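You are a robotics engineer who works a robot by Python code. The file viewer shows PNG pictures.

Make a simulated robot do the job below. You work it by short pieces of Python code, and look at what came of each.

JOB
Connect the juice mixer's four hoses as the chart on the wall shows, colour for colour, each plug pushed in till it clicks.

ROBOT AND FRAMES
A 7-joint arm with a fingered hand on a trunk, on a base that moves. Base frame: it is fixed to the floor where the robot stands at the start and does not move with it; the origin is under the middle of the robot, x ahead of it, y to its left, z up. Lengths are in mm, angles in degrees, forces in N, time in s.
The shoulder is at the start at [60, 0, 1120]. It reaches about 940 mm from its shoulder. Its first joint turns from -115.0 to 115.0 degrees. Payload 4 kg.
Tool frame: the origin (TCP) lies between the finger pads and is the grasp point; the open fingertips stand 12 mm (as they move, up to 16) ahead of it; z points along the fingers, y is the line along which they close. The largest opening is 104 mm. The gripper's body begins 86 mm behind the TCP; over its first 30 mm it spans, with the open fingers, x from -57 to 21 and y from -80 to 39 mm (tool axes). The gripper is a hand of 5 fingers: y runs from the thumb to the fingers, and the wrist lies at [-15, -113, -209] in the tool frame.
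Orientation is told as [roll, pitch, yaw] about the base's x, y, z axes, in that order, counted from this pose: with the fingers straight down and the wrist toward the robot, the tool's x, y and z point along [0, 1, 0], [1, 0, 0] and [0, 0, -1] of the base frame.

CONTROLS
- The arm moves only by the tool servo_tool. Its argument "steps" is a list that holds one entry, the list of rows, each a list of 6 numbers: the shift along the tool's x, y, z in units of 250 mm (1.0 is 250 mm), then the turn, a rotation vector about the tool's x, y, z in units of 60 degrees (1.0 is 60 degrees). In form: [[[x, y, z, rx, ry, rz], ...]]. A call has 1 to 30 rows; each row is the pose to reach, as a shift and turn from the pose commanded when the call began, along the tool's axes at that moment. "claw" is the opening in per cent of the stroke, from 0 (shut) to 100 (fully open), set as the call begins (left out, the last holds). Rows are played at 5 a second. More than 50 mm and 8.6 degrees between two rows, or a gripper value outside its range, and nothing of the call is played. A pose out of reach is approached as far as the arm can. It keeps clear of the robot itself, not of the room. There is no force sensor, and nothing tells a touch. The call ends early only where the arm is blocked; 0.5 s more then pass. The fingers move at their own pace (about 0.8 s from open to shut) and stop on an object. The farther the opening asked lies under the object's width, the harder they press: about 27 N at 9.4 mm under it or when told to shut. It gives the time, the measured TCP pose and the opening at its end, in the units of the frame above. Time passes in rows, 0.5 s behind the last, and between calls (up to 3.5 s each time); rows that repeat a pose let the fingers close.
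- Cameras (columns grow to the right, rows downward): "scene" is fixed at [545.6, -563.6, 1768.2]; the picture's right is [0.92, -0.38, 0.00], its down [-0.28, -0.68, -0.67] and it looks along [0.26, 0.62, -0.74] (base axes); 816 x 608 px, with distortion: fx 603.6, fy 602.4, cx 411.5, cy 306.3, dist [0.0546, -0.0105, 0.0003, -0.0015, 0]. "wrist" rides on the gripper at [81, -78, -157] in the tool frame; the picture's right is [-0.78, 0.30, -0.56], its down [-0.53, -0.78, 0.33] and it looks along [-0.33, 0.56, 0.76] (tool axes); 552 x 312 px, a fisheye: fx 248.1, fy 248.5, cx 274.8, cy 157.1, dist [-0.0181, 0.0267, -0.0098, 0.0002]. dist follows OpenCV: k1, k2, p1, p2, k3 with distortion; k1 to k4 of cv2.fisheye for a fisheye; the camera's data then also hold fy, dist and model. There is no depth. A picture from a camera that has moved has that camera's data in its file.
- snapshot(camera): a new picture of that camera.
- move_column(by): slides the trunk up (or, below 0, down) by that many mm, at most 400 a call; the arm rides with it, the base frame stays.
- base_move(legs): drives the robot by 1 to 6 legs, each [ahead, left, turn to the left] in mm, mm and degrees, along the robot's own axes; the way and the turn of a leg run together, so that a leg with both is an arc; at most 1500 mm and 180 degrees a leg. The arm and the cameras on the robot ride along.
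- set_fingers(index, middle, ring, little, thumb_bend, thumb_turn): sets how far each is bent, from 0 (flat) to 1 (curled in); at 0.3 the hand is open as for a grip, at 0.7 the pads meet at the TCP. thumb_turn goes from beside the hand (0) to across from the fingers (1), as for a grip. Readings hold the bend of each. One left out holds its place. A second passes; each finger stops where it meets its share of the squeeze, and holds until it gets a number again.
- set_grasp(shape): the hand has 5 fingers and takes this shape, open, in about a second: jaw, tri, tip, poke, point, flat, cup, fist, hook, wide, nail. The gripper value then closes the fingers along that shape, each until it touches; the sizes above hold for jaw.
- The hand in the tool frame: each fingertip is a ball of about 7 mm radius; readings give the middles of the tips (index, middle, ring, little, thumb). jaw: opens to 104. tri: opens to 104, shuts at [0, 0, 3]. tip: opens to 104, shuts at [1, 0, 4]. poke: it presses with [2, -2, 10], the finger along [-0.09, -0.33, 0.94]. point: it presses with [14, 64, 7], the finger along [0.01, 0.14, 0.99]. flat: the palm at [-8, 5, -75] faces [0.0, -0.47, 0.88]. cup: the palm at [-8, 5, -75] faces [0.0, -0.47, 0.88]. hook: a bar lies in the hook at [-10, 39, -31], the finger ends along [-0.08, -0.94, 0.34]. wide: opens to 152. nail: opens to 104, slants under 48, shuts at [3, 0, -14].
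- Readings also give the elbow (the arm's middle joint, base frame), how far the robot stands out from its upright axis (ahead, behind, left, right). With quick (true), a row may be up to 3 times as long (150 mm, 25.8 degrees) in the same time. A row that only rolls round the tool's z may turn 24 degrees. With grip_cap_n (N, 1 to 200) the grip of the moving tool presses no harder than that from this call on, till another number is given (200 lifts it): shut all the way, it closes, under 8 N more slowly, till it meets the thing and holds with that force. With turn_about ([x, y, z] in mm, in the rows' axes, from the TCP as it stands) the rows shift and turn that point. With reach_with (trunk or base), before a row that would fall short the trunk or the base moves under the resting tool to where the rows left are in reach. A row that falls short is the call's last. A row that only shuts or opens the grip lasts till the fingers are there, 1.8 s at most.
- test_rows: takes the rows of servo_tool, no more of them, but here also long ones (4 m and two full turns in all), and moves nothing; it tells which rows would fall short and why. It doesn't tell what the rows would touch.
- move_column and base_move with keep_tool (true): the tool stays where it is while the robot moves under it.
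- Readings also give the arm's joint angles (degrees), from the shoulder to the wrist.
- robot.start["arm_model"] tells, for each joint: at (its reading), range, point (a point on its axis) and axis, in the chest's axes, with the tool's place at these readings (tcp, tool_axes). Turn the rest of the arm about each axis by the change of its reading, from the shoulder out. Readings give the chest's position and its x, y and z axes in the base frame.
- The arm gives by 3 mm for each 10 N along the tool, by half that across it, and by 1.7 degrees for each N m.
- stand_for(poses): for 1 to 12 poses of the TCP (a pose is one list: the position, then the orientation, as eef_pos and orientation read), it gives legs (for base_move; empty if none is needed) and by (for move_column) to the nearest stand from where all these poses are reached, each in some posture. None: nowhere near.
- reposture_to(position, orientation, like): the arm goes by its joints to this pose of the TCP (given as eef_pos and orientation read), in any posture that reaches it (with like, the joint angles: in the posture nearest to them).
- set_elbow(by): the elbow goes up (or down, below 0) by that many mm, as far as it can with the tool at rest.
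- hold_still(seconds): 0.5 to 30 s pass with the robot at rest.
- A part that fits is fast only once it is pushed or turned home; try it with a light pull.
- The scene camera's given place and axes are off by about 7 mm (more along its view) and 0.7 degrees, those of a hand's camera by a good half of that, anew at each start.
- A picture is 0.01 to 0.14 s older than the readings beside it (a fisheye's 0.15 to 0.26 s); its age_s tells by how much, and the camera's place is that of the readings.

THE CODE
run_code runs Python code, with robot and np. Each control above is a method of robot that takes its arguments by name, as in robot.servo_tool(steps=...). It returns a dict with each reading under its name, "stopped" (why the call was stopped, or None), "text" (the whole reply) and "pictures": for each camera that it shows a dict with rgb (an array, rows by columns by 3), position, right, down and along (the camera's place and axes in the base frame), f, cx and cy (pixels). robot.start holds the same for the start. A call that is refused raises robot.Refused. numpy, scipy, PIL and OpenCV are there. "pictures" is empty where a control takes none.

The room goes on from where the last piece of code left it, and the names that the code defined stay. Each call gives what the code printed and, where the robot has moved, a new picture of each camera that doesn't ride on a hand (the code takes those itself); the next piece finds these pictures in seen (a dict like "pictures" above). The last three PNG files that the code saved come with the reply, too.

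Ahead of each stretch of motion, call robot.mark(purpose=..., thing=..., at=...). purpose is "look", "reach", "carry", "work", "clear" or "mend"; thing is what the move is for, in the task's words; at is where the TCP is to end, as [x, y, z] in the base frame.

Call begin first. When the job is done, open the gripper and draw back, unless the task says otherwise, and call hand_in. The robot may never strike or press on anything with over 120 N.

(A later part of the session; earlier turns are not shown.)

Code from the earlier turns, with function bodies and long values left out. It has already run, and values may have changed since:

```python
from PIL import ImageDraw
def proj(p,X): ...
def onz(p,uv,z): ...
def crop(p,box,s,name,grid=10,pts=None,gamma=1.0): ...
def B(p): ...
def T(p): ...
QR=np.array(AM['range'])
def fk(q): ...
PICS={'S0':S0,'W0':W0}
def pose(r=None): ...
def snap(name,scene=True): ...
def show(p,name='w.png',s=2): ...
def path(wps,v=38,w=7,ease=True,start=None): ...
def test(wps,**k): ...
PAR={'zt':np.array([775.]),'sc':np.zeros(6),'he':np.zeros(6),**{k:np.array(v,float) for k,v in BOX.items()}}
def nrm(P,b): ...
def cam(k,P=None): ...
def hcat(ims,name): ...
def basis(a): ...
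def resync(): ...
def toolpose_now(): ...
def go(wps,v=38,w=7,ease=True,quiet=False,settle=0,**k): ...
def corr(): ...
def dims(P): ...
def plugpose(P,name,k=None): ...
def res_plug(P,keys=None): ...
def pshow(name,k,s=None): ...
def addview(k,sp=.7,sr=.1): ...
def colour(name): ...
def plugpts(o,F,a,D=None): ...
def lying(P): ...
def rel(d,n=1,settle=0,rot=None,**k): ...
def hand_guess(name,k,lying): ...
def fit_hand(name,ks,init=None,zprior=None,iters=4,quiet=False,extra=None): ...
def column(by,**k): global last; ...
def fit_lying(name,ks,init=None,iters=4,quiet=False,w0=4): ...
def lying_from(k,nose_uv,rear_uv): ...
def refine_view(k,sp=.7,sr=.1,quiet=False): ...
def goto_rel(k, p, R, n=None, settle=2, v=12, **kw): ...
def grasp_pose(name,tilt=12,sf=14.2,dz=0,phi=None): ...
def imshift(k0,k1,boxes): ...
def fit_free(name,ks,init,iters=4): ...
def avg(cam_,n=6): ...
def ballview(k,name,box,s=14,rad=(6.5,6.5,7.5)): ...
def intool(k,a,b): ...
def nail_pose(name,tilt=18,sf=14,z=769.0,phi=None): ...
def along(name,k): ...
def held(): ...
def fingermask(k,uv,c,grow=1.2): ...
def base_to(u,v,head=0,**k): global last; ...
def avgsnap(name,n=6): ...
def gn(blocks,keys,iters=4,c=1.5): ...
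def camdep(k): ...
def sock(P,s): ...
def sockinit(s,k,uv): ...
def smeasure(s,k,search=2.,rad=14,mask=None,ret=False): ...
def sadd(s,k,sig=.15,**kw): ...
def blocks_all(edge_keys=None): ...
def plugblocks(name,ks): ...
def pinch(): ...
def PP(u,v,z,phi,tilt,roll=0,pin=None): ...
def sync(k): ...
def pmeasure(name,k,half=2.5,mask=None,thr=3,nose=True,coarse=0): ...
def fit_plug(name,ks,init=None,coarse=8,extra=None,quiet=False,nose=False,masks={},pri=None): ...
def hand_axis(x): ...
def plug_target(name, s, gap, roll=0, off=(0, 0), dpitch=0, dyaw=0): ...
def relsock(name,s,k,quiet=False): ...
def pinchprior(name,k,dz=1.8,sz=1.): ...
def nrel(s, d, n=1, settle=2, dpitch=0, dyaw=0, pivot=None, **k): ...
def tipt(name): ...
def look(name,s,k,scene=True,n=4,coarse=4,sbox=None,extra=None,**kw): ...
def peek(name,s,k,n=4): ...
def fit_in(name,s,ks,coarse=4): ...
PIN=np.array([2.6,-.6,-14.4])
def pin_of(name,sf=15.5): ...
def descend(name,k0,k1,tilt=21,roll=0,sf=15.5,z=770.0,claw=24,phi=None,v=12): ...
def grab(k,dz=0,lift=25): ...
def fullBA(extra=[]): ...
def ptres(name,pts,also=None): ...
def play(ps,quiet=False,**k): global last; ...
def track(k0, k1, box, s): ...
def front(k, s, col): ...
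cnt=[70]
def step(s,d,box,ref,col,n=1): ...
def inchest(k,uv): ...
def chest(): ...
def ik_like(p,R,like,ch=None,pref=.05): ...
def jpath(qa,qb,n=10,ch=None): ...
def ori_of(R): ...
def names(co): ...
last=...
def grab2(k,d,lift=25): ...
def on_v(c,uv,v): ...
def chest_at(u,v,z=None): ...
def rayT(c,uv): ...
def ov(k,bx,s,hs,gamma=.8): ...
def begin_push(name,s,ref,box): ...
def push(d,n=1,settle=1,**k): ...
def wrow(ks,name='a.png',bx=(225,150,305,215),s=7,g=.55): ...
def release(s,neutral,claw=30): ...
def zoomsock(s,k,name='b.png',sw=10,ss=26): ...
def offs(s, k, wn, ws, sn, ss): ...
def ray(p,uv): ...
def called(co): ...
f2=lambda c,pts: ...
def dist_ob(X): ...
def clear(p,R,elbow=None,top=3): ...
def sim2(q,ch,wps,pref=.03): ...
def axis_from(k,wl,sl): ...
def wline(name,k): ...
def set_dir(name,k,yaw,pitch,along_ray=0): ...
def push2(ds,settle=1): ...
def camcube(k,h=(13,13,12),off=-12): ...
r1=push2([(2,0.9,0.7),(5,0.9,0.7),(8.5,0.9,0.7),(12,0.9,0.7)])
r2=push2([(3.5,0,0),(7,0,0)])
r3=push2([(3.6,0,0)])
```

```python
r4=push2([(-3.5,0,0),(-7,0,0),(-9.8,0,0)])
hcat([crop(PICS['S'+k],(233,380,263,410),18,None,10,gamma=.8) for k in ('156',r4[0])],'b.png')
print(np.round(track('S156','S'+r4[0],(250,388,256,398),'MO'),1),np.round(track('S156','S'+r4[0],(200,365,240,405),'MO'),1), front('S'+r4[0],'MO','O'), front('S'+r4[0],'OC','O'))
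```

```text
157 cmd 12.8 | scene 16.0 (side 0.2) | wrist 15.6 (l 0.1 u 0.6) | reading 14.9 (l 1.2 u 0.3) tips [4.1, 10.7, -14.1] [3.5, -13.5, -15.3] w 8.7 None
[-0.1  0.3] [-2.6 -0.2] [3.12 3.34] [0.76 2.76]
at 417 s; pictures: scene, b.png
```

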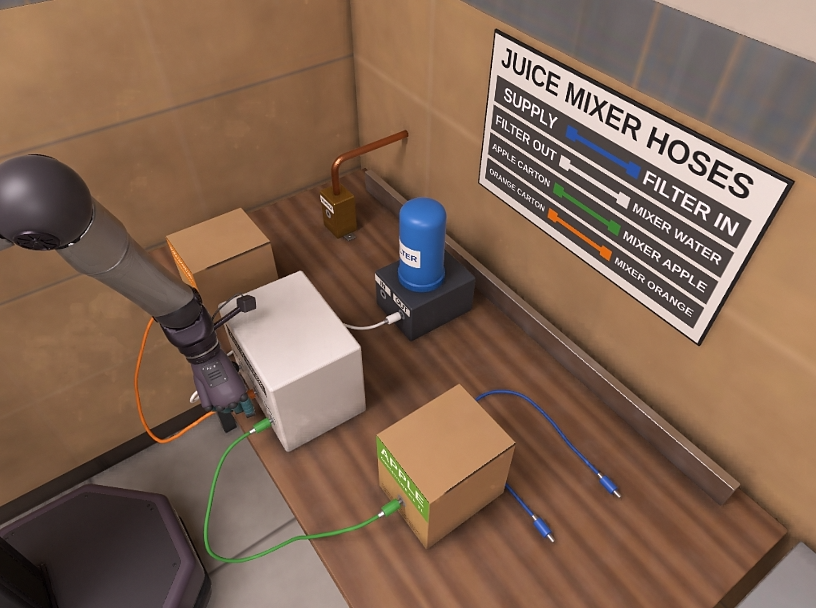

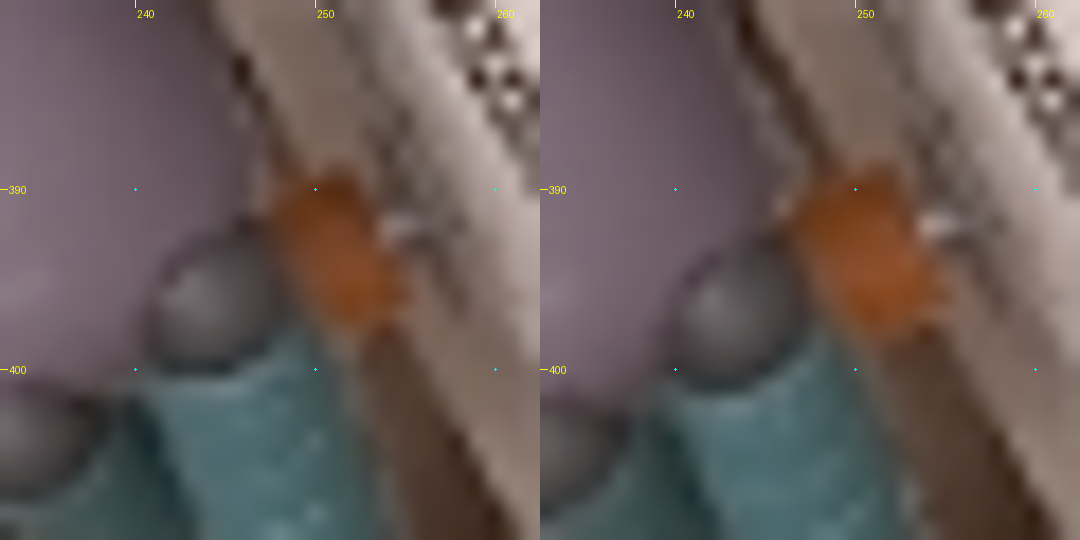

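```python
ini=lying_from('S157',(551.5,541),(535,520)); fit_plug('B1',['S157'],init=ini,coarse=3)
ini=lying_from('S157',(619,496),(603,477.5)); fit_plug('B2',['S157'],init=ini,coarse=3)
b1=pin_of('B1',15.5); b2=pin_of('B2',15.5); print(b1,b2)
for nm,b,phis in (('B1',b1,(-78,-93,-105)),('B2',b2,(-80,-95))):
    for ph in phis: print(nm,ph,[(tl,clear(*PP(b[0],b[1],769,ph,tl,0),top=1)[0]) for tl in (12,16,20)])
rng=np.random.default_rng(0)
def postures(p,R,ch,n=14):
    out=[]
    for i in range(n):
        q0_=np.array([rng.uniform(-40,60),rng.uniform(40,90),rng.uniform(-50,50),rng.uniform(40,100),rng.uniform(-150,150),rng.uniform(-90,90),rng.uniform(-150,150)])
        q_,e=ik_like(p,R,q0_,ch,pref=.05)
        if e<1:
            mg=np.minimum(q_-QR[:,0],QR[:,1]-q_).min(); el=T(ch[0]+ch[1]@fk(q_)[2][3])
            if not any(abs(q_-o[1]).max()<25 for o in out): out.append((round(mg),np.round(q_),np.round(el),clear(p,R,el,1)[0]))
    return sorted(out,key=lambda t:-t[0])
for bv in (-150,-300):
    ch=chest_at(285,bv,1150); print('base v',bv)
    for o in postures(*PP(b1[0],b1[1],770,-93,14),ch,10)[:4]: print('  ',o)
```

```text
B1 [ 831.35 -484.32  771.43  -92.56   -0.12] sd [0.43 0.32 0.4  1.55 0.99] rms [0.21] n [30]
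B2 [ 979.82 -495.41  771.43  -92.61   -0.13] sd [0.49 0.33 0.4  1.74 0.98] rms [0.23] n [30]
[ 832.05 -468.84  771.43] [ 980.52 -479.93  771.43]
B1 -78 [(12, (9, 'palmL', 'apple')), (16, (4, 'palmL', 'apple')), (20, (0, 'palmL', 'apple'))]
B1 -93 [(12, (5, 'palmL', 'apple')), (16, (0, 'palmL', 'apple')), (20, (-4, 'palmL', 'apple'))]
B1 -105 [(12, (6, 'little2', 'apple')), (16, (3, 'little2', 'apple')), (20, (0, 'little2', 'apple'))]
B2 -80 [(12, (45, 'tube2', 'ledge')), (16, (45, 'tube2', 'ledge')), (20, (44, 'tube2', 'ledge'))]
B2 -95 [(12, (35, 'tube2', 'ledge')), (16, (33, 'tube2', 'ledge')), (20, (30, 'tube2', 'ledge'))]
base v -150
   (20, array([  13.,  101.,  -59.,   24., -144.,  -95.,  -22.]), array([ 680., -227., 1085.]), (3, 'palmL', 'apple'))
   (17, array([ 25.,  95.,  10.,  24., 147., -95.,  -8.]), array([ 660., -301., 1121.]), (3, 'palmL', 'apple'))
   (13, array([ 13., 100., -53.,  24.,  31.,  95., 159.]), array([ 680., -231., 1092.]), (3, 'palmL', 'apple'))
   (5, array([ 20.,  95., -15.,  24.,  -8.,  93., 167.]), array([ 672., -272., 1119.]), (3, 'palmL', 'apple'))
base v -300
   (20, array([ 26.,  90.,  41.,  46., 125., -95.,  17.]), array([ 660., -454., 1148.]), (3, 'palmL', 'apple'))
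   (12, array([ 16.,  85.,  13.,  46., 152., -88.,   9.]), array([ 681., -395., 1180.]), (3, 'palmL', 'apple'))
   (8, array([  -5.,   90.,  -39.,   46., -156.,  -87.,  -12.]), array([ 693., -272., 1150.]), (3, 'palmL', 'apple'))
   (7, array([ -7.,  92., -46.,  46.,  31.,  88., 165.]), array([ 691., -258., 1138.]), (3, 'palmL', 'apple'))
at 417 s; pictures: none, as the robot has not moved
```

```python
print(PAR['apple'],last['stands out'])
ap=PAR['apple']; yw=np.radians(ap[2]); e1=np.array([np.cos(yw),np.sin(yw)]); e2=np.array([-e1[1],e1[0]])
print('apple back right corner',ap[:2]+e1*ap[3]-e2*ap[4]/2,'front right',ap[:2]-e2*ap[4]/2)
b1=pin_of('B1',14)
for ph in (-85,-93,-100): print(ph,[(tl,clear(*PP(b1[0],b1[1],769,ph,tl,0),top=1)[0]) for tl in (6,9,12)])
qn=np.array(last['joint angles'])
w1=[PP(520,25,900,-8,11,10),PP(520,15,1010,-25,10,4)]
q1=sim2(qn,chest(),w1,.0)
ch=chest_at(285,-300)
w2=[PP(810,-485,975,-65,9,0),PP(b1[0],b1[1]-4,890,-88,9,0),PP(b1[0],b1[1]-2,806,-90,9,0)]
w3=[PP(b1[0],b1[1],770,-90,9,0),PP(850,-480,900,-85,10,0),PP(885,-450,1050,-55,35,0),PP(915,-400,1250,-20,55,0),PP(915,-360,1420,0,60,0),PP(895,-300,1510,0,60,0)]
for pf in (0,.03): sim2(q1,ch,w2+w3,pf)
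for tl in (2,7):
    print('IN',clear(*PP(872,93,819,-1,tl,0)),'SUP',clear(*PP(916,404,819,0,tl+10,0)))
```

```text
[ 655.86 -315.6     0.22  168.62  138.99  165.42] [488.0, 276.0, 276.0, 276.0]
apple back right corner [ 824.74 -384.44] front right [ 656.13 -385.1 ]
-85 [(6, (16, 'palmL', 'apple')), (9, (12, 'palmL', 'apple')), (12, (8, 'palmL', 'apple'))]
-93 [(6, (14, 'palmL', 'apple')), (9, (10, 'palmL', 'apple')), (12, (6, 'palmL', 'apple'))]
-100 [(6, (14, 'little2', 'apple')), (9, (10, 'palmL', 'apple')), (12, (7, 'palmL', 'apple'))]
0 q [ 37.  58.  29. 114.  81. -48.  -8.] err 0.0 elbow [ 361.    3. 1417.] way (2, 'thumb2', 'mixer') end [(15, 'thumb', 'mixer'), (15, 'thumb2', 'mixer')]
1 q [ 37.  45.  36. 111. 107. -64. -16.] err 0.0 elbow [ 320.   32. 1481.] way (10, 'thumb', 'mixer') end [(53, 'thumb', 'mixer'), (81, 'index', 'mixer')]
0 q [ 28.  65.  32.  74. 128. -87.  -4.] err 0.0 elbow [ 624. -452. 1382.] way (81, 'little', 'apple') end [(81, 'little', 'apple'), (88, 'thumb', 'apple')]
1 q [ 25.  82.  30.  52. 137. -92.   7.] err 0.0 elbow [ 660. -446. 1284.] way (23, 'little2', 'apple') end [(23, 'little2', 'apple'), (25, 'little', 'apple')]
2 q [ 22.  94.  29.  40. 136. -90.   7.] err 0.0 elbow [ 669. -432. 1211.] way (13, 'palmL', 'apple') end [(13, 'palmL', 'apple'), (18, 'little2', 'apple')]
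3 q [ 20. 100.  29.  33. 136. -89.   5.] err 0.0 elbow [ 669. -421. 1175.] way (11, 'palmL', 'apple') end [(11, 'palmL', 'apple'), (16, 'little2', 'apple')]
4 q [ 23.  82.  30.  47. 135. -94.   4.] err 0.0 elbow [ 665. -435. 1280.] way (12, 'palmL', 'apple') end [(32, 'little', 'apple'), (33, 'little2', 'apple')]
5 q [ 12.  59.  24.  73. 115. -87.   9.] err 0.0 elbow [ 639. -365. 1411.] way (30, 'little', 'apple') end [(111, 'little', 'apple'), (132, 'little2', 'apple')]
6 q [ 12.  30.  27.  96.  95. -70.   4.] err 0.0 elbow [ 517. -339. 1535.] way (132, 'little', 'apple') end [(238, 'thumb', 'wallB'), (257, 'thumb2', 'wallB')]
7 q [ 20.  10.  33.  94. 105. -52. -21.] err 0.0 elbow [ 404. -324. 1577.] way (240, 'thumb', 'wallB') end [(256, 'thumb', 'wallB'), (269, 'index', 'wallB')]
8 q [ 15.   8.  37.  81. 112. -66. -33.] err 0.0 elbow [ 392. -315. 1580.] way (259, 'thumb', 'wallB') end [(276, 'thumb', 'wallB'), (289, 'index', 'wallB')]
0 q [ 25.  63.  26.  74. 132. -84.  -6.] err 0.0 elbow [ 628. -434. 1391.] way (81, 'little', 'apple') end [(81, 'little', 'apple'), (88, 'thumb', 'apple')]
1 q [ 22.  80.  25.  52. 142. -90.   6.] err 0.0 elbow [ 664. -433. 1291.] way (23, 'little2', 'apple') end [(23, 'little2', 'apple'), (25, 'little', 'apple')]
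2 q [ 21.  93.  27.  40. 138. -89.   6.] err 0.0 elbow [ 671. -428. 1213.] way (13, 'palmL', 'apple') end [(13, 'palmL', 'apple'), (18, 'little2', 'apple')]
3 q [ 20. 100.  30.  33. 134. -90.   5.] err 0.0 elbow [ 668. -422. 1174.] way (11, 'palmL', 'apple') end [(11, 'palmL', 'apple'), (16, 'little2', 'apple')]
4 q [ 24.  83.  32.  47. 133. -95.   5.] err 0.0 elbow [ 663. -440. 1277.] way (12, 'palmL', 'apple') end [(32, 'little', 'apple'), (33, 'little2', 'apple')]
5 q [ 12.  59.  23.  73. 116. -87.   8.] err 0.0 elbow [ 639. -363. 1412.] way (30, 'little', 'apple') end [(111, 'little', 'apple'), (132, 'little2', 'apple')]
6 q [  7.  29.  20.  96.  97. -68.   4.] err 0.0 elbow [ 514. -323. 1539.] way (132, 'little', 'apple') end [(238, 'thumb', 'wallB'), (257, 'thumb2', 'wallB')]
7 q [ 10.  10.  20.  94. 107. -50. -22.] err 0.0 elbow [ 402. -312. 1578.] way (240, 'thumb', 'wallB') end [(256, 'thumb', 'wallB'), (269, 'index', 'wallB')]
8 q [  2.   7.  22.  81. 115. -64. -34.] err 0.0 elbow [ 388. -304. 1580.] way (259, 'thumb', 'wallB') end [(276, 'thumb', 'wallB'), (289, 'index', 'wallB')]
IN [(1, 'index', 'filter'), (12, 'thumb', 'filter'), (12, 'thumb2', 'filter')] SUP [(13, 'index', 'supply'), (15, 'thumb', 'supply'), (19, 'knuckle', 'supply')]
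IN [(3, 'index', 'filter'), (12, 'thumb', 'filter'), (15, 'thumb2', 'filter')] SUP [(15, 'index', 'supply'), (16, 'thumb', 'supply'), (23, 'thumb2', 'supply')]
at 417 s; pictures: none, as the robot has not moved
```

```python
robot.mark(purpose='clear',thing='orange hose plug in MIXER ORANGE',at=[float(t) for t in w1[-1][0]])
p,R,ps=release('MO',2.8)
nn=nrm(PAR,'mixer'); ps=[(pp-nn*d,RR) for (pp,RR),d in zip(ps,(0,0,1,3,6))]
w1=[PP(508,25,905,-8,11,10),PP(512,15,1010,-25,10,4)]
test(w1)
ps+=path(w1,v=28,w=5,start=ps[-1]); play(ps,claw=23)
snap('158')
robot.mark(purpose='reach',thing='blue hose plug',at=[float(t) for t in PP(b1[0],b1[1],770,-88,9,0)[0]])
base_to(285,-300,0); resync()
avgsnap('159',3); refine_view('W159'); sync('W159'); show(PICS['W159'],'w.png',2)
crop(PICS['S158'],(120,260,340,470),5,'b.png',20)
```

```text
7 rows: every row is in reach
fingertips at the last pose, as now bent (base frame): [[495.0, 121.0, 1009.0], [478.0, 134.0, 1051.0], [461.0, 140.0, 1055.0], [448.0, 142.0, 1058.0], [499.0, 144.0, 1011.0]]
t 421.7 TCP(T) [513.27  16.02 996.1 ] ori [9.8, 4.2, -101.9] w 24.2 stopped None 
 q [38.3, 44.2, 36.9, 111.8, 107.7, -63.8, -16.0] elbow [ 312.84   30.69 1482.4 ] base [ 62.97 183.93] 13.4 chest z 1231.3
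 err(T) [1.14 0.61 0.74] rot [ 0.27  0.1  -0.24] tips [1.9, 18.5, -14.3] [3.5, -20.0, -15.4]
t 425.1 TCP(T) [ 741.27 -462.35  995.4 ] ori [10.0, 4.3, -101.3] w 24.2 stopped None 
 q [38.3, 44.2, 36.8, 112.1, 107.4, -63.5, -15.5] elbow [ 537.63 -450.41 1485.4 ] base [ 286.89 -299.95] 14.2 chest z 1231.3
W159 d [-0.3  -0.07  0.2   0.    0.01  0.01] 4 0.07
at 425 s; pictures: scene, w.png, b.png
```

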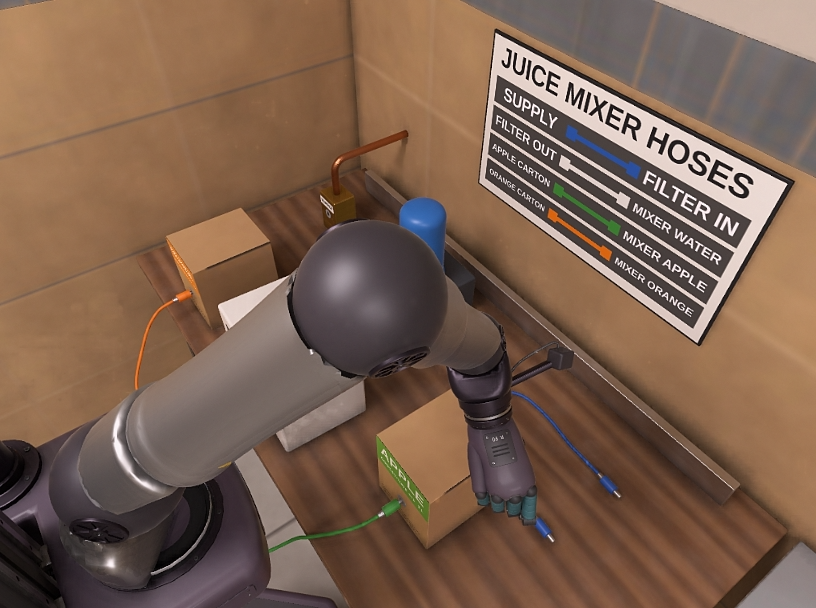

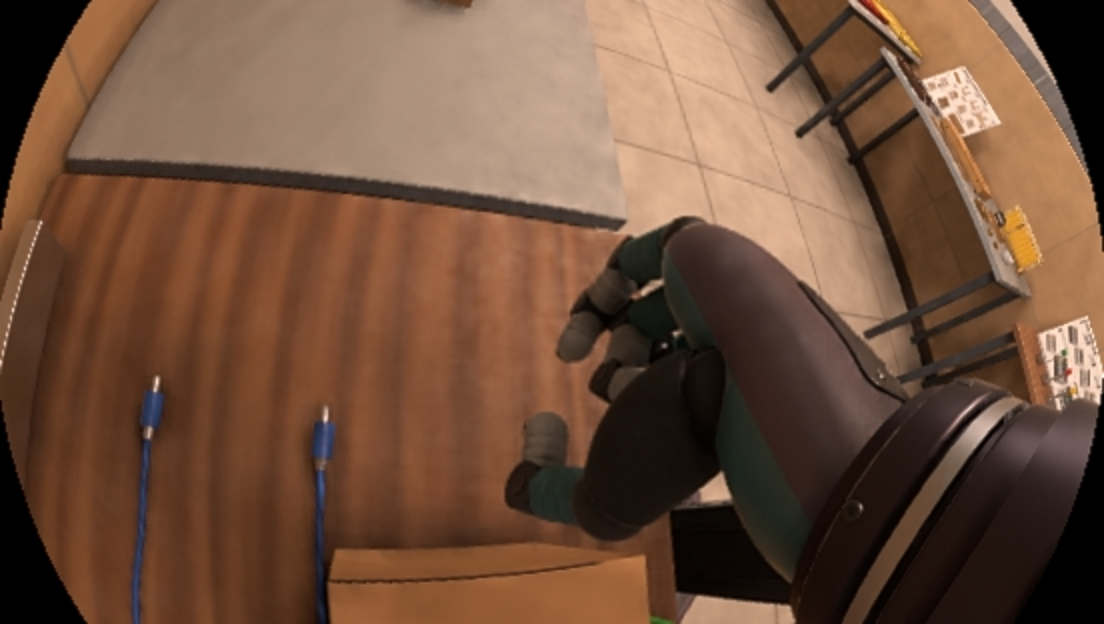

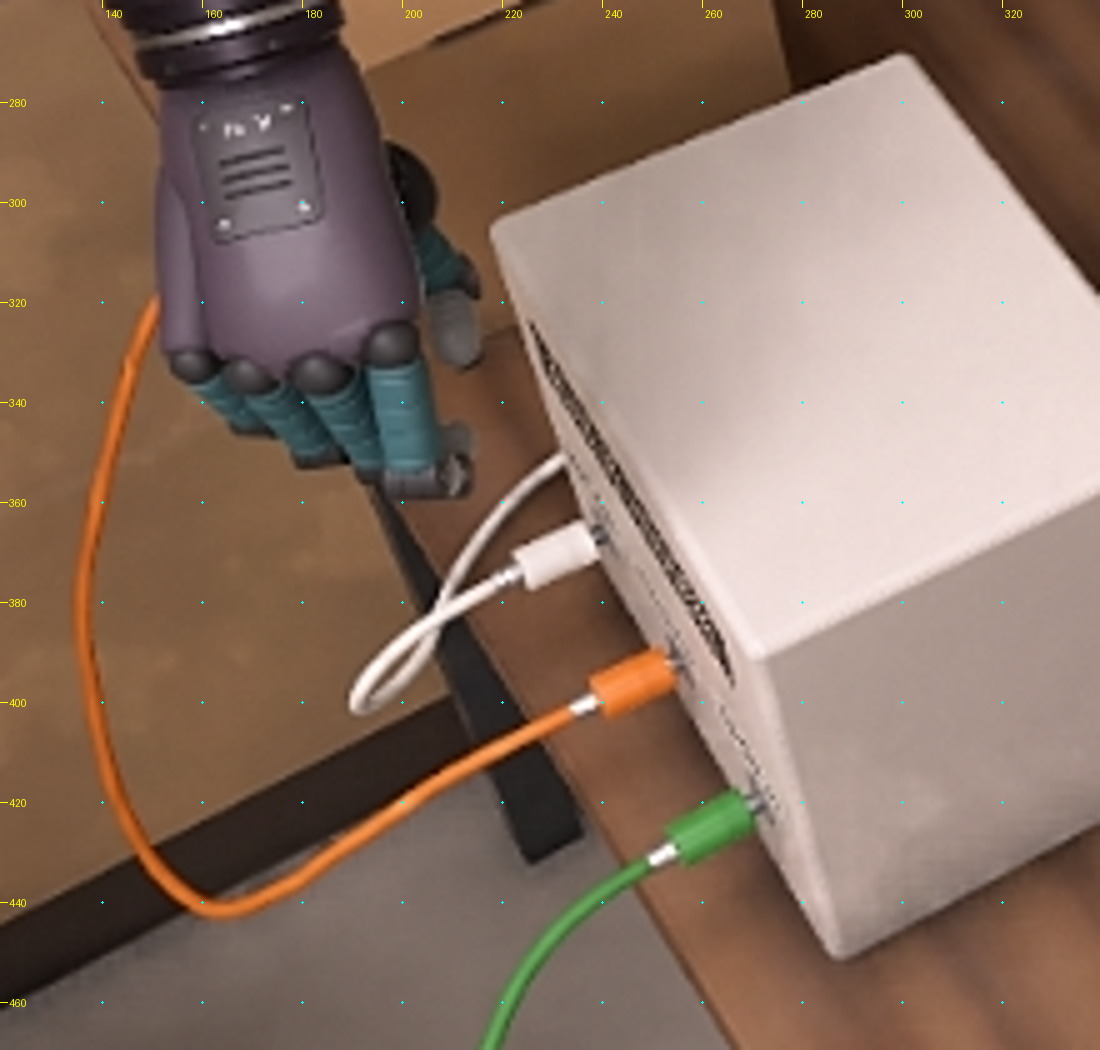

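```python
fit_plug('B1',['W159','S157'],coarse=3); b1=pin_of('B1',15)
w2=[PP(805,-490,965,-62,9,0),PP(b1[0],b1[1]-10,880,-86,9,0),PP(b1[0],b1[1]-5,806,-88,9,0)]
sim2(np.array(last['joint angles']),chest(),w2,.0); test(w2)
go(w2,v=26,w=6,settle=2,claw=26)
avgsnap('160',3); refine_view('W160'); fit_plug('B1',['W160']); along('B1','W160')
c=cam('W160'); F,a=plugpose(PAR,'B1','W160'); uv=proj(c,plugpts(c['position'],F,a,dims(PAR))[0])
hcat([crop(c,(212,170,312,245),7,None,10,uv,gamma=.7),crop(PICS['S160'],(460,400,620,570),4,None,20,gamma=.8)],'a.png'); show(PICS['W160'],'w.png',2)
```

```text
B1 [ 832.48 -483.82  769.39  -93.64    0.86] sd [0.28 0.21 0.5  1.01 0.98] rms [0.18, 0.29] n [30, 30]
0 q [ 30.  64.  32.  77. 125. -85.  -5.] err 0.0 elbow [ 623. -454. 1382.] way (76, 'thumb', 'apple') end [(79, 'little', 'apple'), (83, 'thumb', 'apple')]
1 q [ 26.  82.  30.  52. 135. -91.   6.] err 0.0 elbow [ 662. -446. 1277.] way (27, 'little2', 'apple') end [(27, 'little2', 'apple'), (27, 'palmL', 'apple')]
2 q [ 23.  93.  29.  42. 134. -89.   6.] err 0.0 elbow [ 670. -432. 1213.] way (15, 'palmL', 'apple') end [(15, 'palmL', 'apple'), (20, 'little2', 'apple')]
13 rows: every row is in reach
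fingertips at the last pose, as now bent (base frame): [[901.0, -274.0, 805.0], [919.0, -253.0, 837.0], [917.0, -235.0, 841.0], [915.0, -223.0, 846.0], [938.0, -264.0, 806.0]]
t 429.2 TCP(T) [ 833.87 -475.38  790.9 ] ori [9.1, 0.0, -164.3] w 27.4 stopped None 
 q [23.4, 92.9, 29.7, 42.2, 133.7, -89.0, 5.8] elbow [ 667.97 -433.86 1212.9 ] base [ 287.04 -300.19] 14.2 chest z 1232.2
 err(T) [ 1.04 -1.83 -0.47] rot [-0.1  -0.    0.35] tips [1.7, 20.5, -13.9] [3.7, -20.8, -14.8]
W160 d [ 0.07  0.27 -0.    0.04 -0.01 -0.02] 21 0.15
B1 [ 834.47 -484.8   771.52  -93.23    0.01] sd [0.27 0.23 0.39 1.05 0.99] rms [0.14] n [22]
tips rel. plug front (along, left, up): index,thumb [[-8.5, -21.5, 33.4], [-10.6, 19.8, 34.6]] z [804.9 806.1]
at 429 s; pictures: scene, a.png, w.png
```

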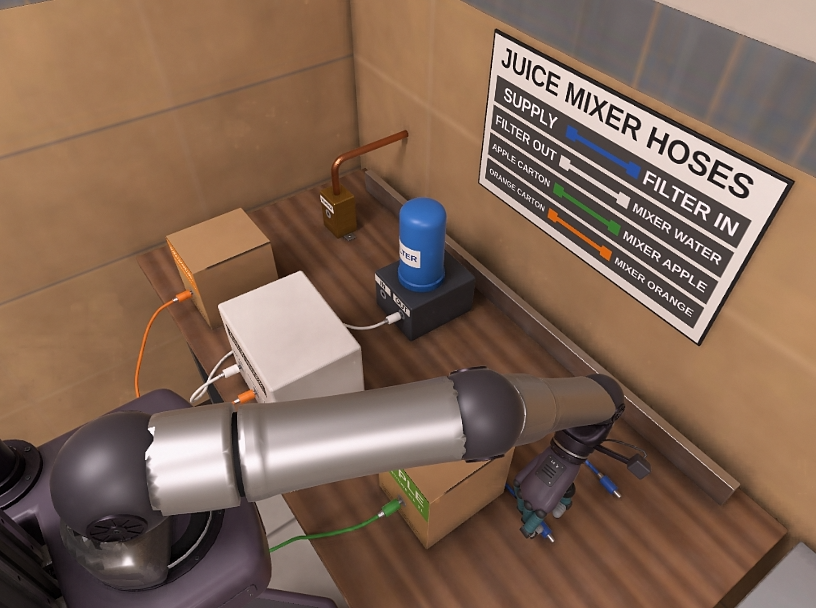

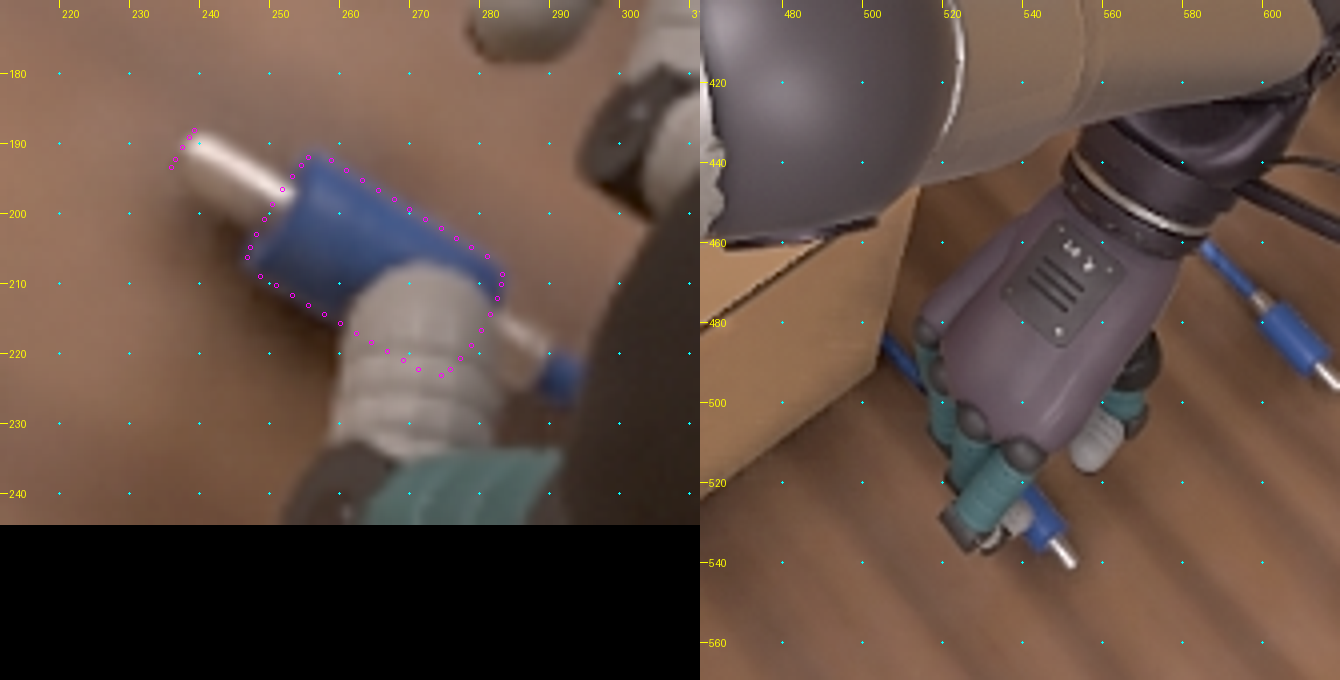

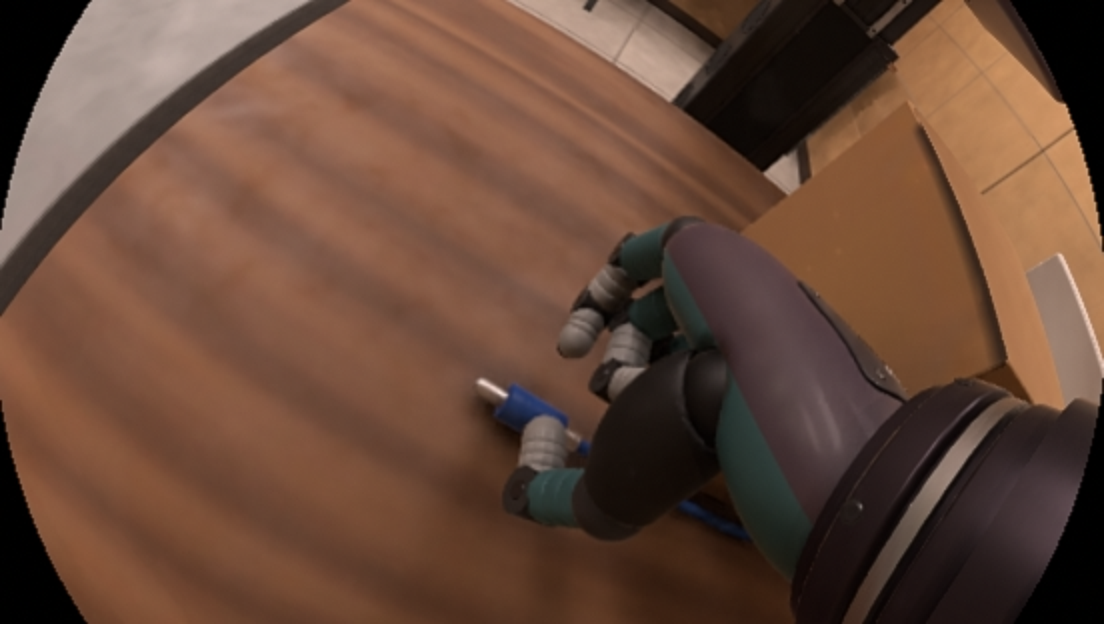

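```python
b1=pin_of('B1',15.5); print(clear(*PP(b1[0],b1[1],769,-89,9.5,-0.5)))
descend('B1','W160','161',tilt=9.5,roll=-0.5,sf=15.5,z=769.8,claw=26,phi=-89)
crop(PICS['S161'],(480,440,600,560),6,'b.png',20,gamma=.8)
```

```text
[(9, 'palmL', 'apple'), (15, 'little2', 'apple'), (20, 'little', 'apple')]
t 431.3 TCP(T) [ 832.48 -468.68  755.5 ] ori [9.3, -0.6, -165.8] w 27.4 stopped None 
 q [21.1, 99.3, 29.9, 34.3, 133.7, -89.9, 5.3] elbow [ 669.19 -420.07 1174.5 ] base [ 287.04 -300.19] 14.2 chest z 1232.2
 err(T) [-2.14  0.47  0.33] rot [ 0.2   0.1  -0.15] tips [1.7, 20.5, -13.9] [3.7, -20.8, -14.8]
W161 d [ 0.05  0.2  -0.    0.04 -0.01 -0.01] 20 0.2
B1 [ 833.9  -484.4   771.22  -92.      0.38] sd [0.28 0.23 0.39 0.93 0.99] rms [0.35] n [25]
tips rel. plug front (along, left, up): index,thumb [[-15.6, -21.7, -1.8], [-15.8, 19.7, -1.0]] z [769.3 770.1]
at 431 s; pictures: scene, a.png, b.png
```

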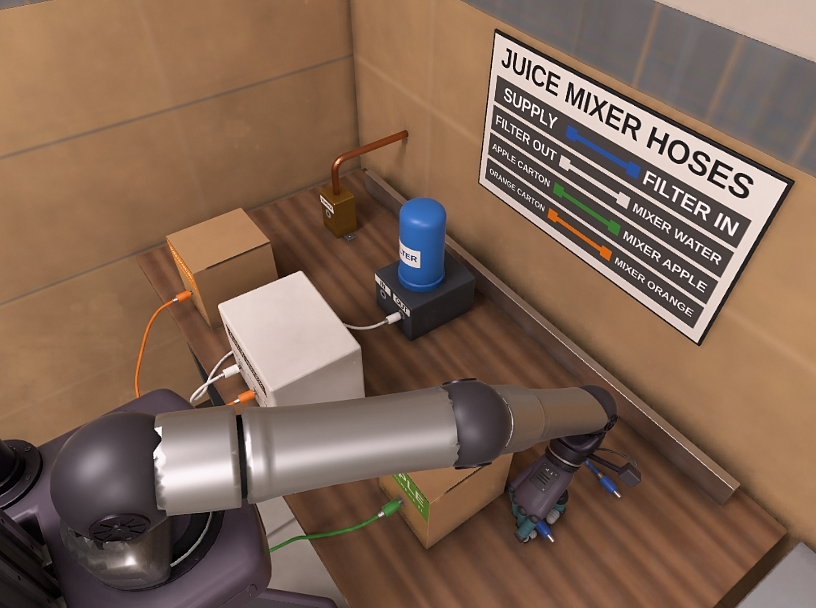

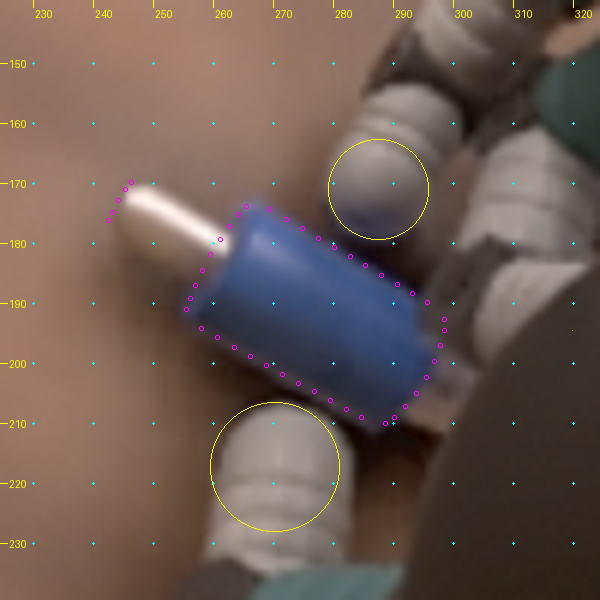

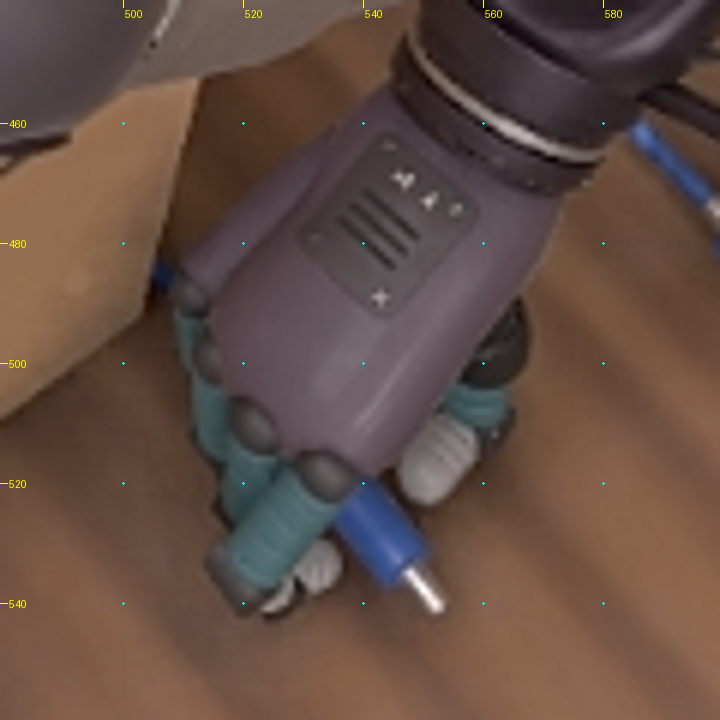

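```python
robot.mark(purpose='carry',thing='blue hose',at=[float(t) for t in PP(895,-280,1510,0,60)[0]])
ok=grab2('162',[0.8,0,-1.0],lift=25); print(ok)
w3=[PP(852,-482,900,-85,10,0),PP(890,-450,1050,-55,35,0),PP(920,-400,1250,-20,54,0),PP(925,-370,1400,0,60,0),PP(905,-330,1510,0,60,0)]
if ok:
    fit_plug('hB1',['W162'],init=[18,-1.5,-12,0,9],extra=pinchprior('hB1','W162'),coarse=3); test(w3); print(len(path(w3,v=30,w=5.5)))
```

```text
t 434.1 TCP(T) [ 834.15 -468.57  779.3 ] ori [9.3, -0.6, -165.8] w 9.6 stopped None 
 q [22.3, 95.6, 30.4, 38.6, 133.7, -90.2, 6.4] elbow [ 669.83 -427.31 1198.4 ] base [ 287.04 -300.19] 14.2 chest z 1232.1
 err(T) [-1.26  0.59  0.13] rot [ 0.2   0.1  -0.15] tips [3.4, 11.2, -13.7] [1.8, -12.7, -15.8]
width 13.1 9.6
True
hB1 [ 17.4   -1.75 -13.43  -0.54   7.95] sd [0.38 0.73 1.36 3.03 5.47] rms [0.11] n [22]
23 rows: every row is in reach
fingertips at the last pose, as now bent (base frame): [[958.0, -124.0, 1510.0], [912.0, -120.0, 1523.0], [897.0, -122.0, 1512.0], [886.0, -124.0, 1504.0], [950.0, -101.0, 1510.0]]
29
at 434 s; pictures: scene, a.png
```

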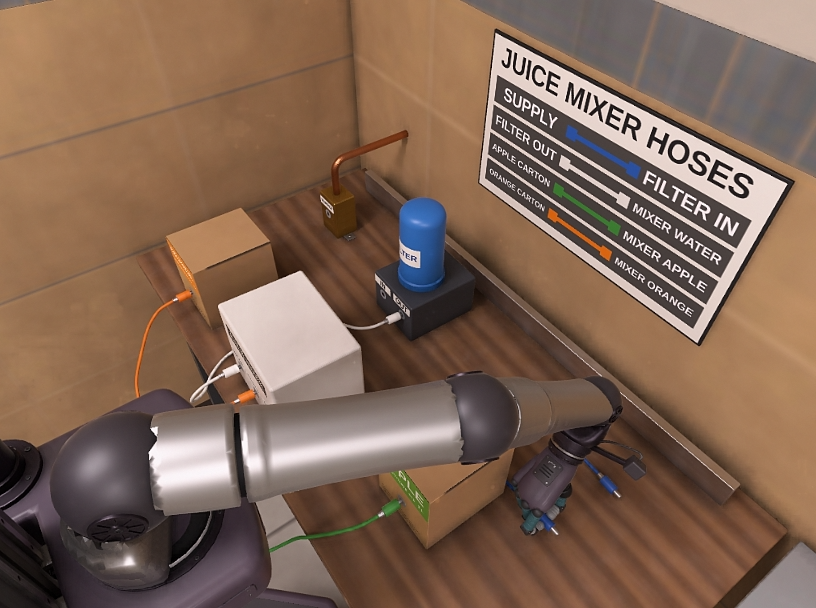

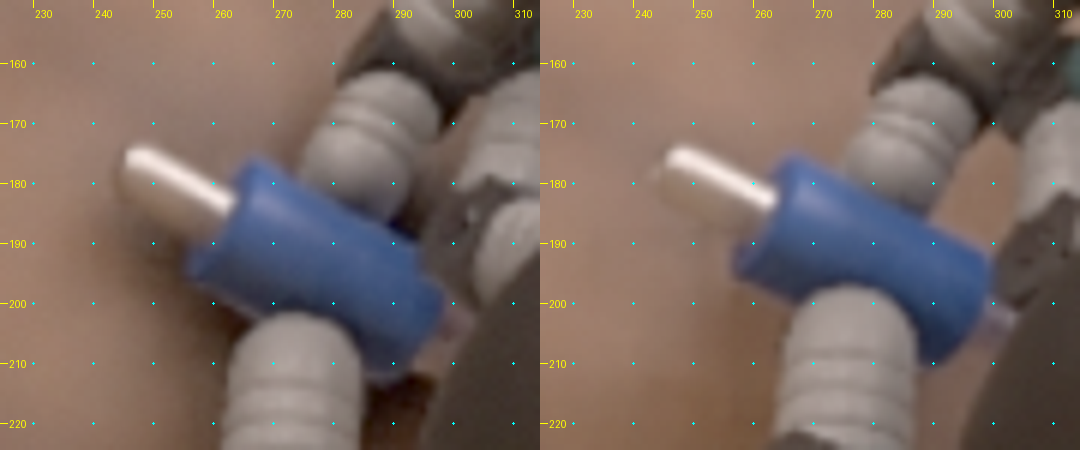

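```python
w3=[PP(862,-482,900,-84,20,0),PP(895,-450,1050,-55,42,0),PP(925,-400,1250,-20,58,0),PP(930,-370,1400,0,66,0),PP(910,-320,1510,0,68,0)]
sim2(np.array(last['joint angles']),chest(),w3,.0); test(w3); print(len(path(w3,v=31,w=6)))
go(w3,v=31,w=6)
avgsnap('163',3); refine_view('W163')
fit_plug('hB1',['W163'],extra=pinchprior('hB1','W163'),coarse=3)
m=proj(cam('S163'),plugpose(PAR,'hB1','S163')[0]); print(m)
hcat([ov('W163',(232,160,307,220),8,[(PAR['hB1'],(0,255,0))],.9),crop(PICS['S163'],(m[0]-24,max(0,m[1]-22),m[0]+22,max(0,m[1]-22)+46),13,None,5,gamma=.9)],'a.png')
```

```text
0 q [ 20.  83.  28.  46. 130. -94.  10.] err 0.0 elbow [ 676. -412. 1272.] way (9, 'palmL', 'apple') end [(24, 'little2', 'apple'), (29, 'palmL', 'apple')]
1 q [ 11.  60.  22.  73. 111. -87.  15.] err 0.0 elbow [ 647. -352. 1404.] way (29, 'little2', 'apple') end [(105, 'little', 'apple'), (123, 'little2', 'apple')]
2 q [ 12.  31.  25.  96.  92. -70.   8.] err 0.0 elbow [ 525. -333. 1532.] way (127, 'little', 'apple') end [(228, 'thumb', 'wallB'), (248, 'thumb2', 'wallB')]
3 q [ 20.  13.  29.  97.  93. -48.  -7.] err 0.0 elbow [ 420. -324. 1574.] way (230, 'thumb', 'wallB') end [(242, 'thumb', 'wallB'), (256, 'index', 'wallB')]
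4 q [ 17.   7.  33.  86. 106. -57. -23.] err 0.0 elbow [ 389. -311. 1579.] way (244, 'thumb', 'wallB') end [(262, 'thumb', 'wallB'), (277, 'index', 'wallB')]
23 rows: every row is in reach
fingertips at the last pose, as now bent (base frame): [[960.0, -113.0, 1510.0], [913.0, -110.0, 1517.0], [900.0, -111.0, 1504.0], [891.0, -113.0, 1495.0], [953.0, -90.0, 1510.0]]
27
t 440.9 TCP(T) [ 919.13 -321.82 1502.6 ] ori [67.9, 0.0, -76.8] w 9.1 stopped None 
 q [15.2, 6.4, 31.3, 86.5, 106.3, -57.1, -22.9] elbow [ 385.2  -309.71 1581.2 ] base [ 287.04 -300.19] 14.2 chest z 1232.1
 err(T) [-3.25 -1.22  0.41] rot [ 0.    0.1  -0.15] tips [3.1, 10.9, -12.9] [2.7, -13.8, -16.0]
W163 d [-0.14 -0.03 -0.16 -0.01  0.02 -0.  ] 9 0.06
hB1 [ 17.17  -0.54 -10.74   4.17  14.32] sd [0.4  0.44 0.78 1.83 3.11] rms [0.27] n [23]
[625.18  23.47]
at 442 s; pictures: scene, a.png
```

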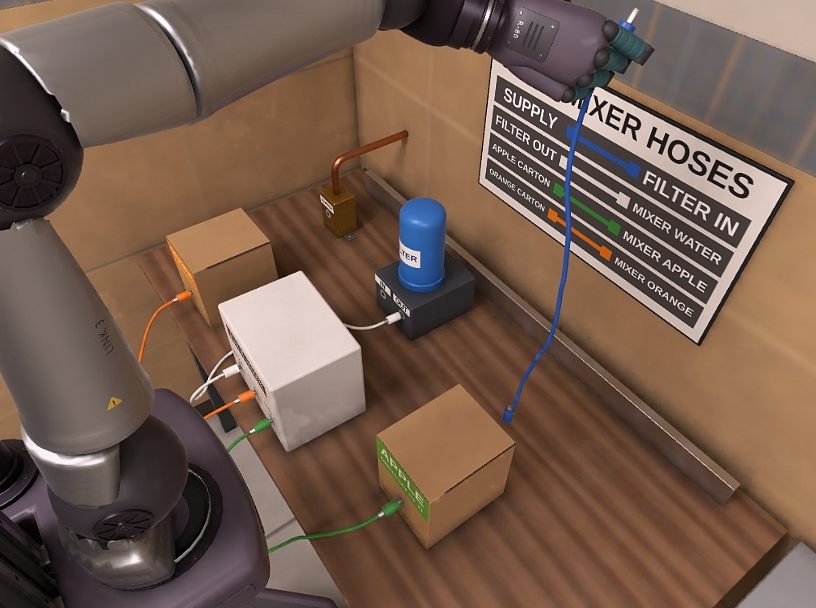

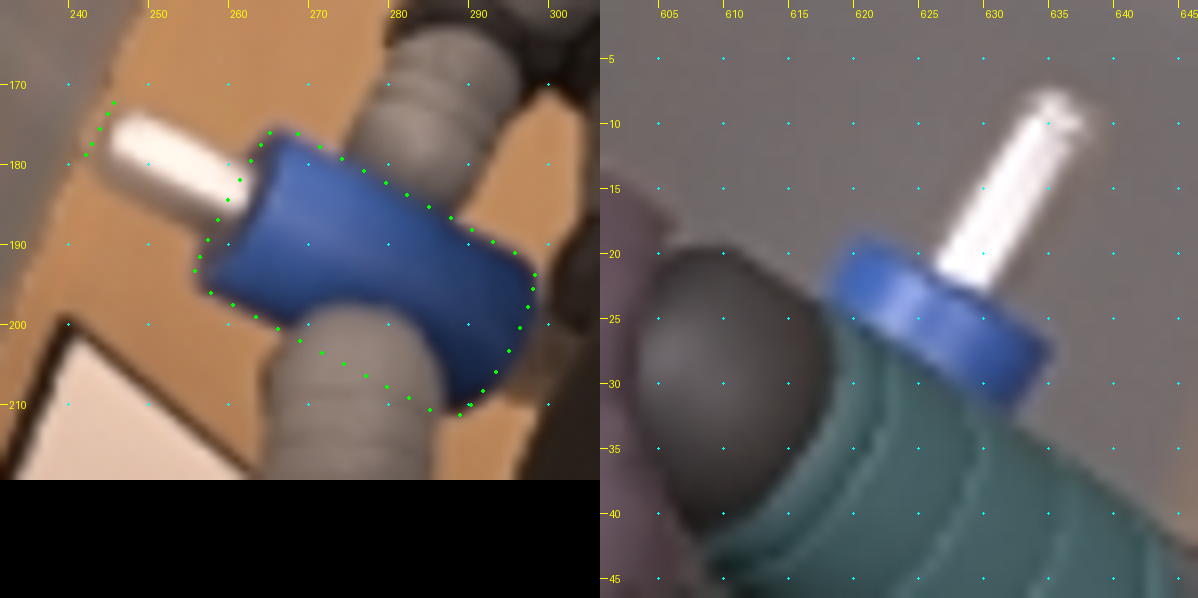

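```python
a_=axis_from('163',wline('hB1','163'),[(628.2,22.0),(635.6,9.5)])
cs=cam('S158'); print('orange loop tip',[np.round(on_v(cs,(163,442),v)) for v in (120,176,230)],[np.round(on_v(cs,(137,390),v)) for v in (260,300)])
print('green loop tip',[np.round(on_v(cs,(215,557),v)) for v in (-130,-180)])
im=crop(PICS['S141'],(0,330,280,608),4,None,20); d=ImageDraw.Draw(im); cs=cam('S141')
for du,col in ((0,(255,0,0)),(60,(0,255,0)),(120,(0,255,255))):
    for z in range(250,1000,50):
        x_,y_=(proj(cs,B([253+du,181-70,z]))-[0,330]+.5)*4; d.ellipse([x_-3,y_-3,x_+3,y_+3],fill=col)
im.save('b.png')
```

```text
yaw 1.0 pitch 8.3 angle between planes 60
orange loop tip [array([377., 120., 677.]), array([375., 176., 601.]), array([373., 230., 527.])] [array([377., 260., 694.]), array([376., 300., 648.])]
green loop tip [array([ 368., -130.,  626.]), array([ 372., -180.,  729.])]
at 442 s; pictures: b.png
```

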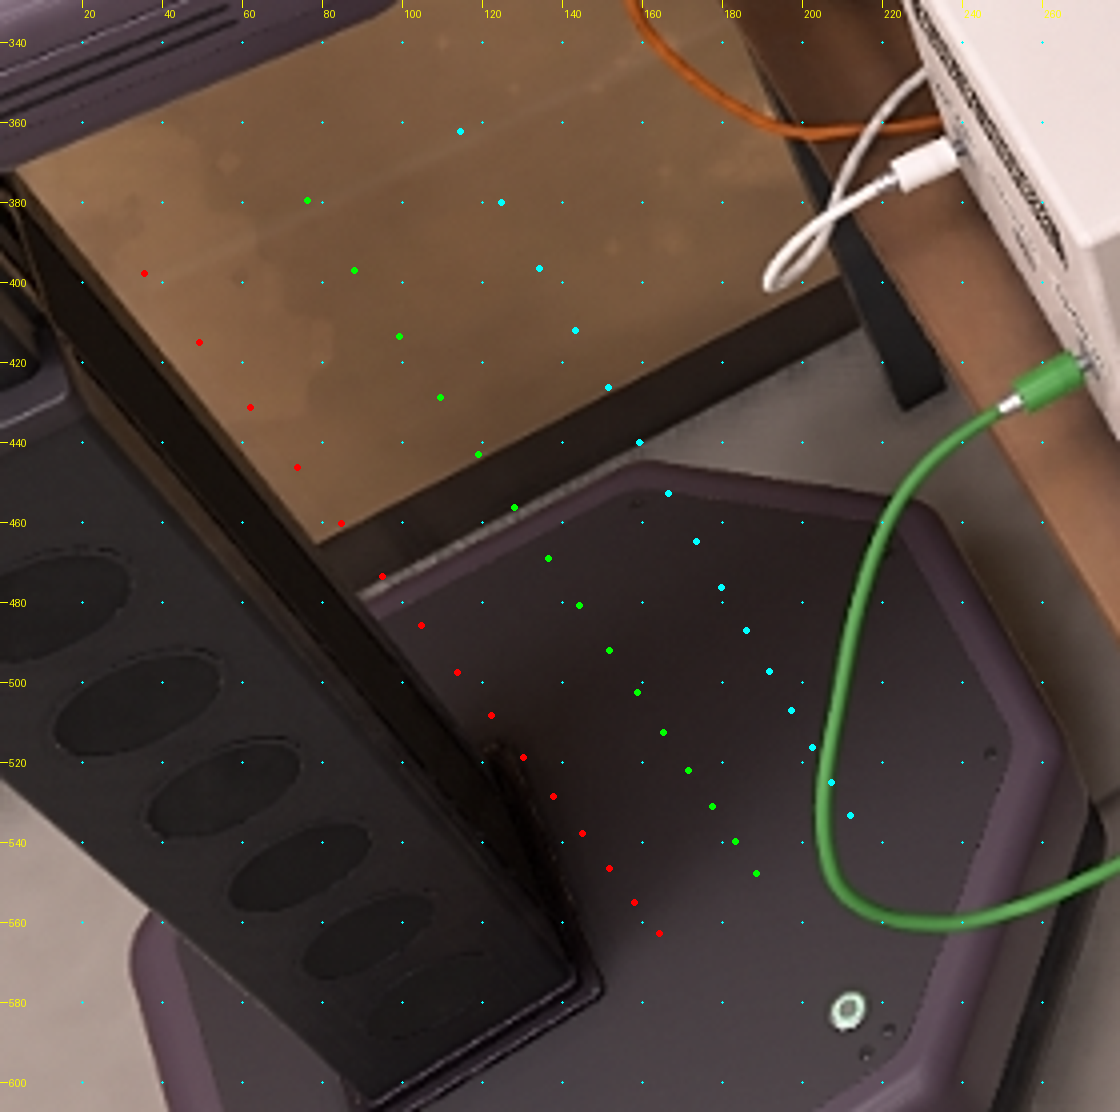

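```python
set_dir('hB1','163',1.0,8.3,2.5); print(PAR['hB1'])
base_to(262,190,0); resync()
ims=[]; pts=[]
for i in range(6):
    r=robot.snapshot(camera='scene'); pic=r['pictures']['scene']; ims.append(crop(pic,(270,190,380,310),2,None,20))
    rgb=pic['rgb'].astype(float)[190:310,270:380]; m_=(rgb[...,2]-rgb[...,0]>35); ys,xs=np.nonzero(m_); k_=ys>=ys.max()-9; pts.append((xs[k_].mean()+270,ys[k_].mean()+190))
hcat(ims,'a.png'); print([np.round(T(onz(cs,p_,905))) for p_ in pts], T(pose()[0]+pose()[1]@PIN))
```

```text
hB1 [ 16.91  -0.87 -11.43   0.98   8.32] sd [0.4  0.42 0.72 0.87 0.5 ] rms [0.26] n [23]
[16.01  0.22 -9.37  0.98  8.32]
t 449.0 TCP(T) [ 893.68  146.1  1503.4 ] ori [67.9, -0.1, -77.5] w 9.1 stopped None 
 q [15.2, 6.5, 31.3, 86.4, 106.3, -57.2, -23.0] elbow [ 359.02  164.65 1580.1 ] base [262.38 169.29] 13.4 chest z 1232.8
[array([852., 148., 905.]), array([846., 203., 905.]), array([841., 227., 905.]), array([837., 205., 905.]), array([839., 168., 905.]), array([846., 133., 905.])] [ 881.33  146.89 1511.23]
at 451 s; pictures: scene, a.png
```

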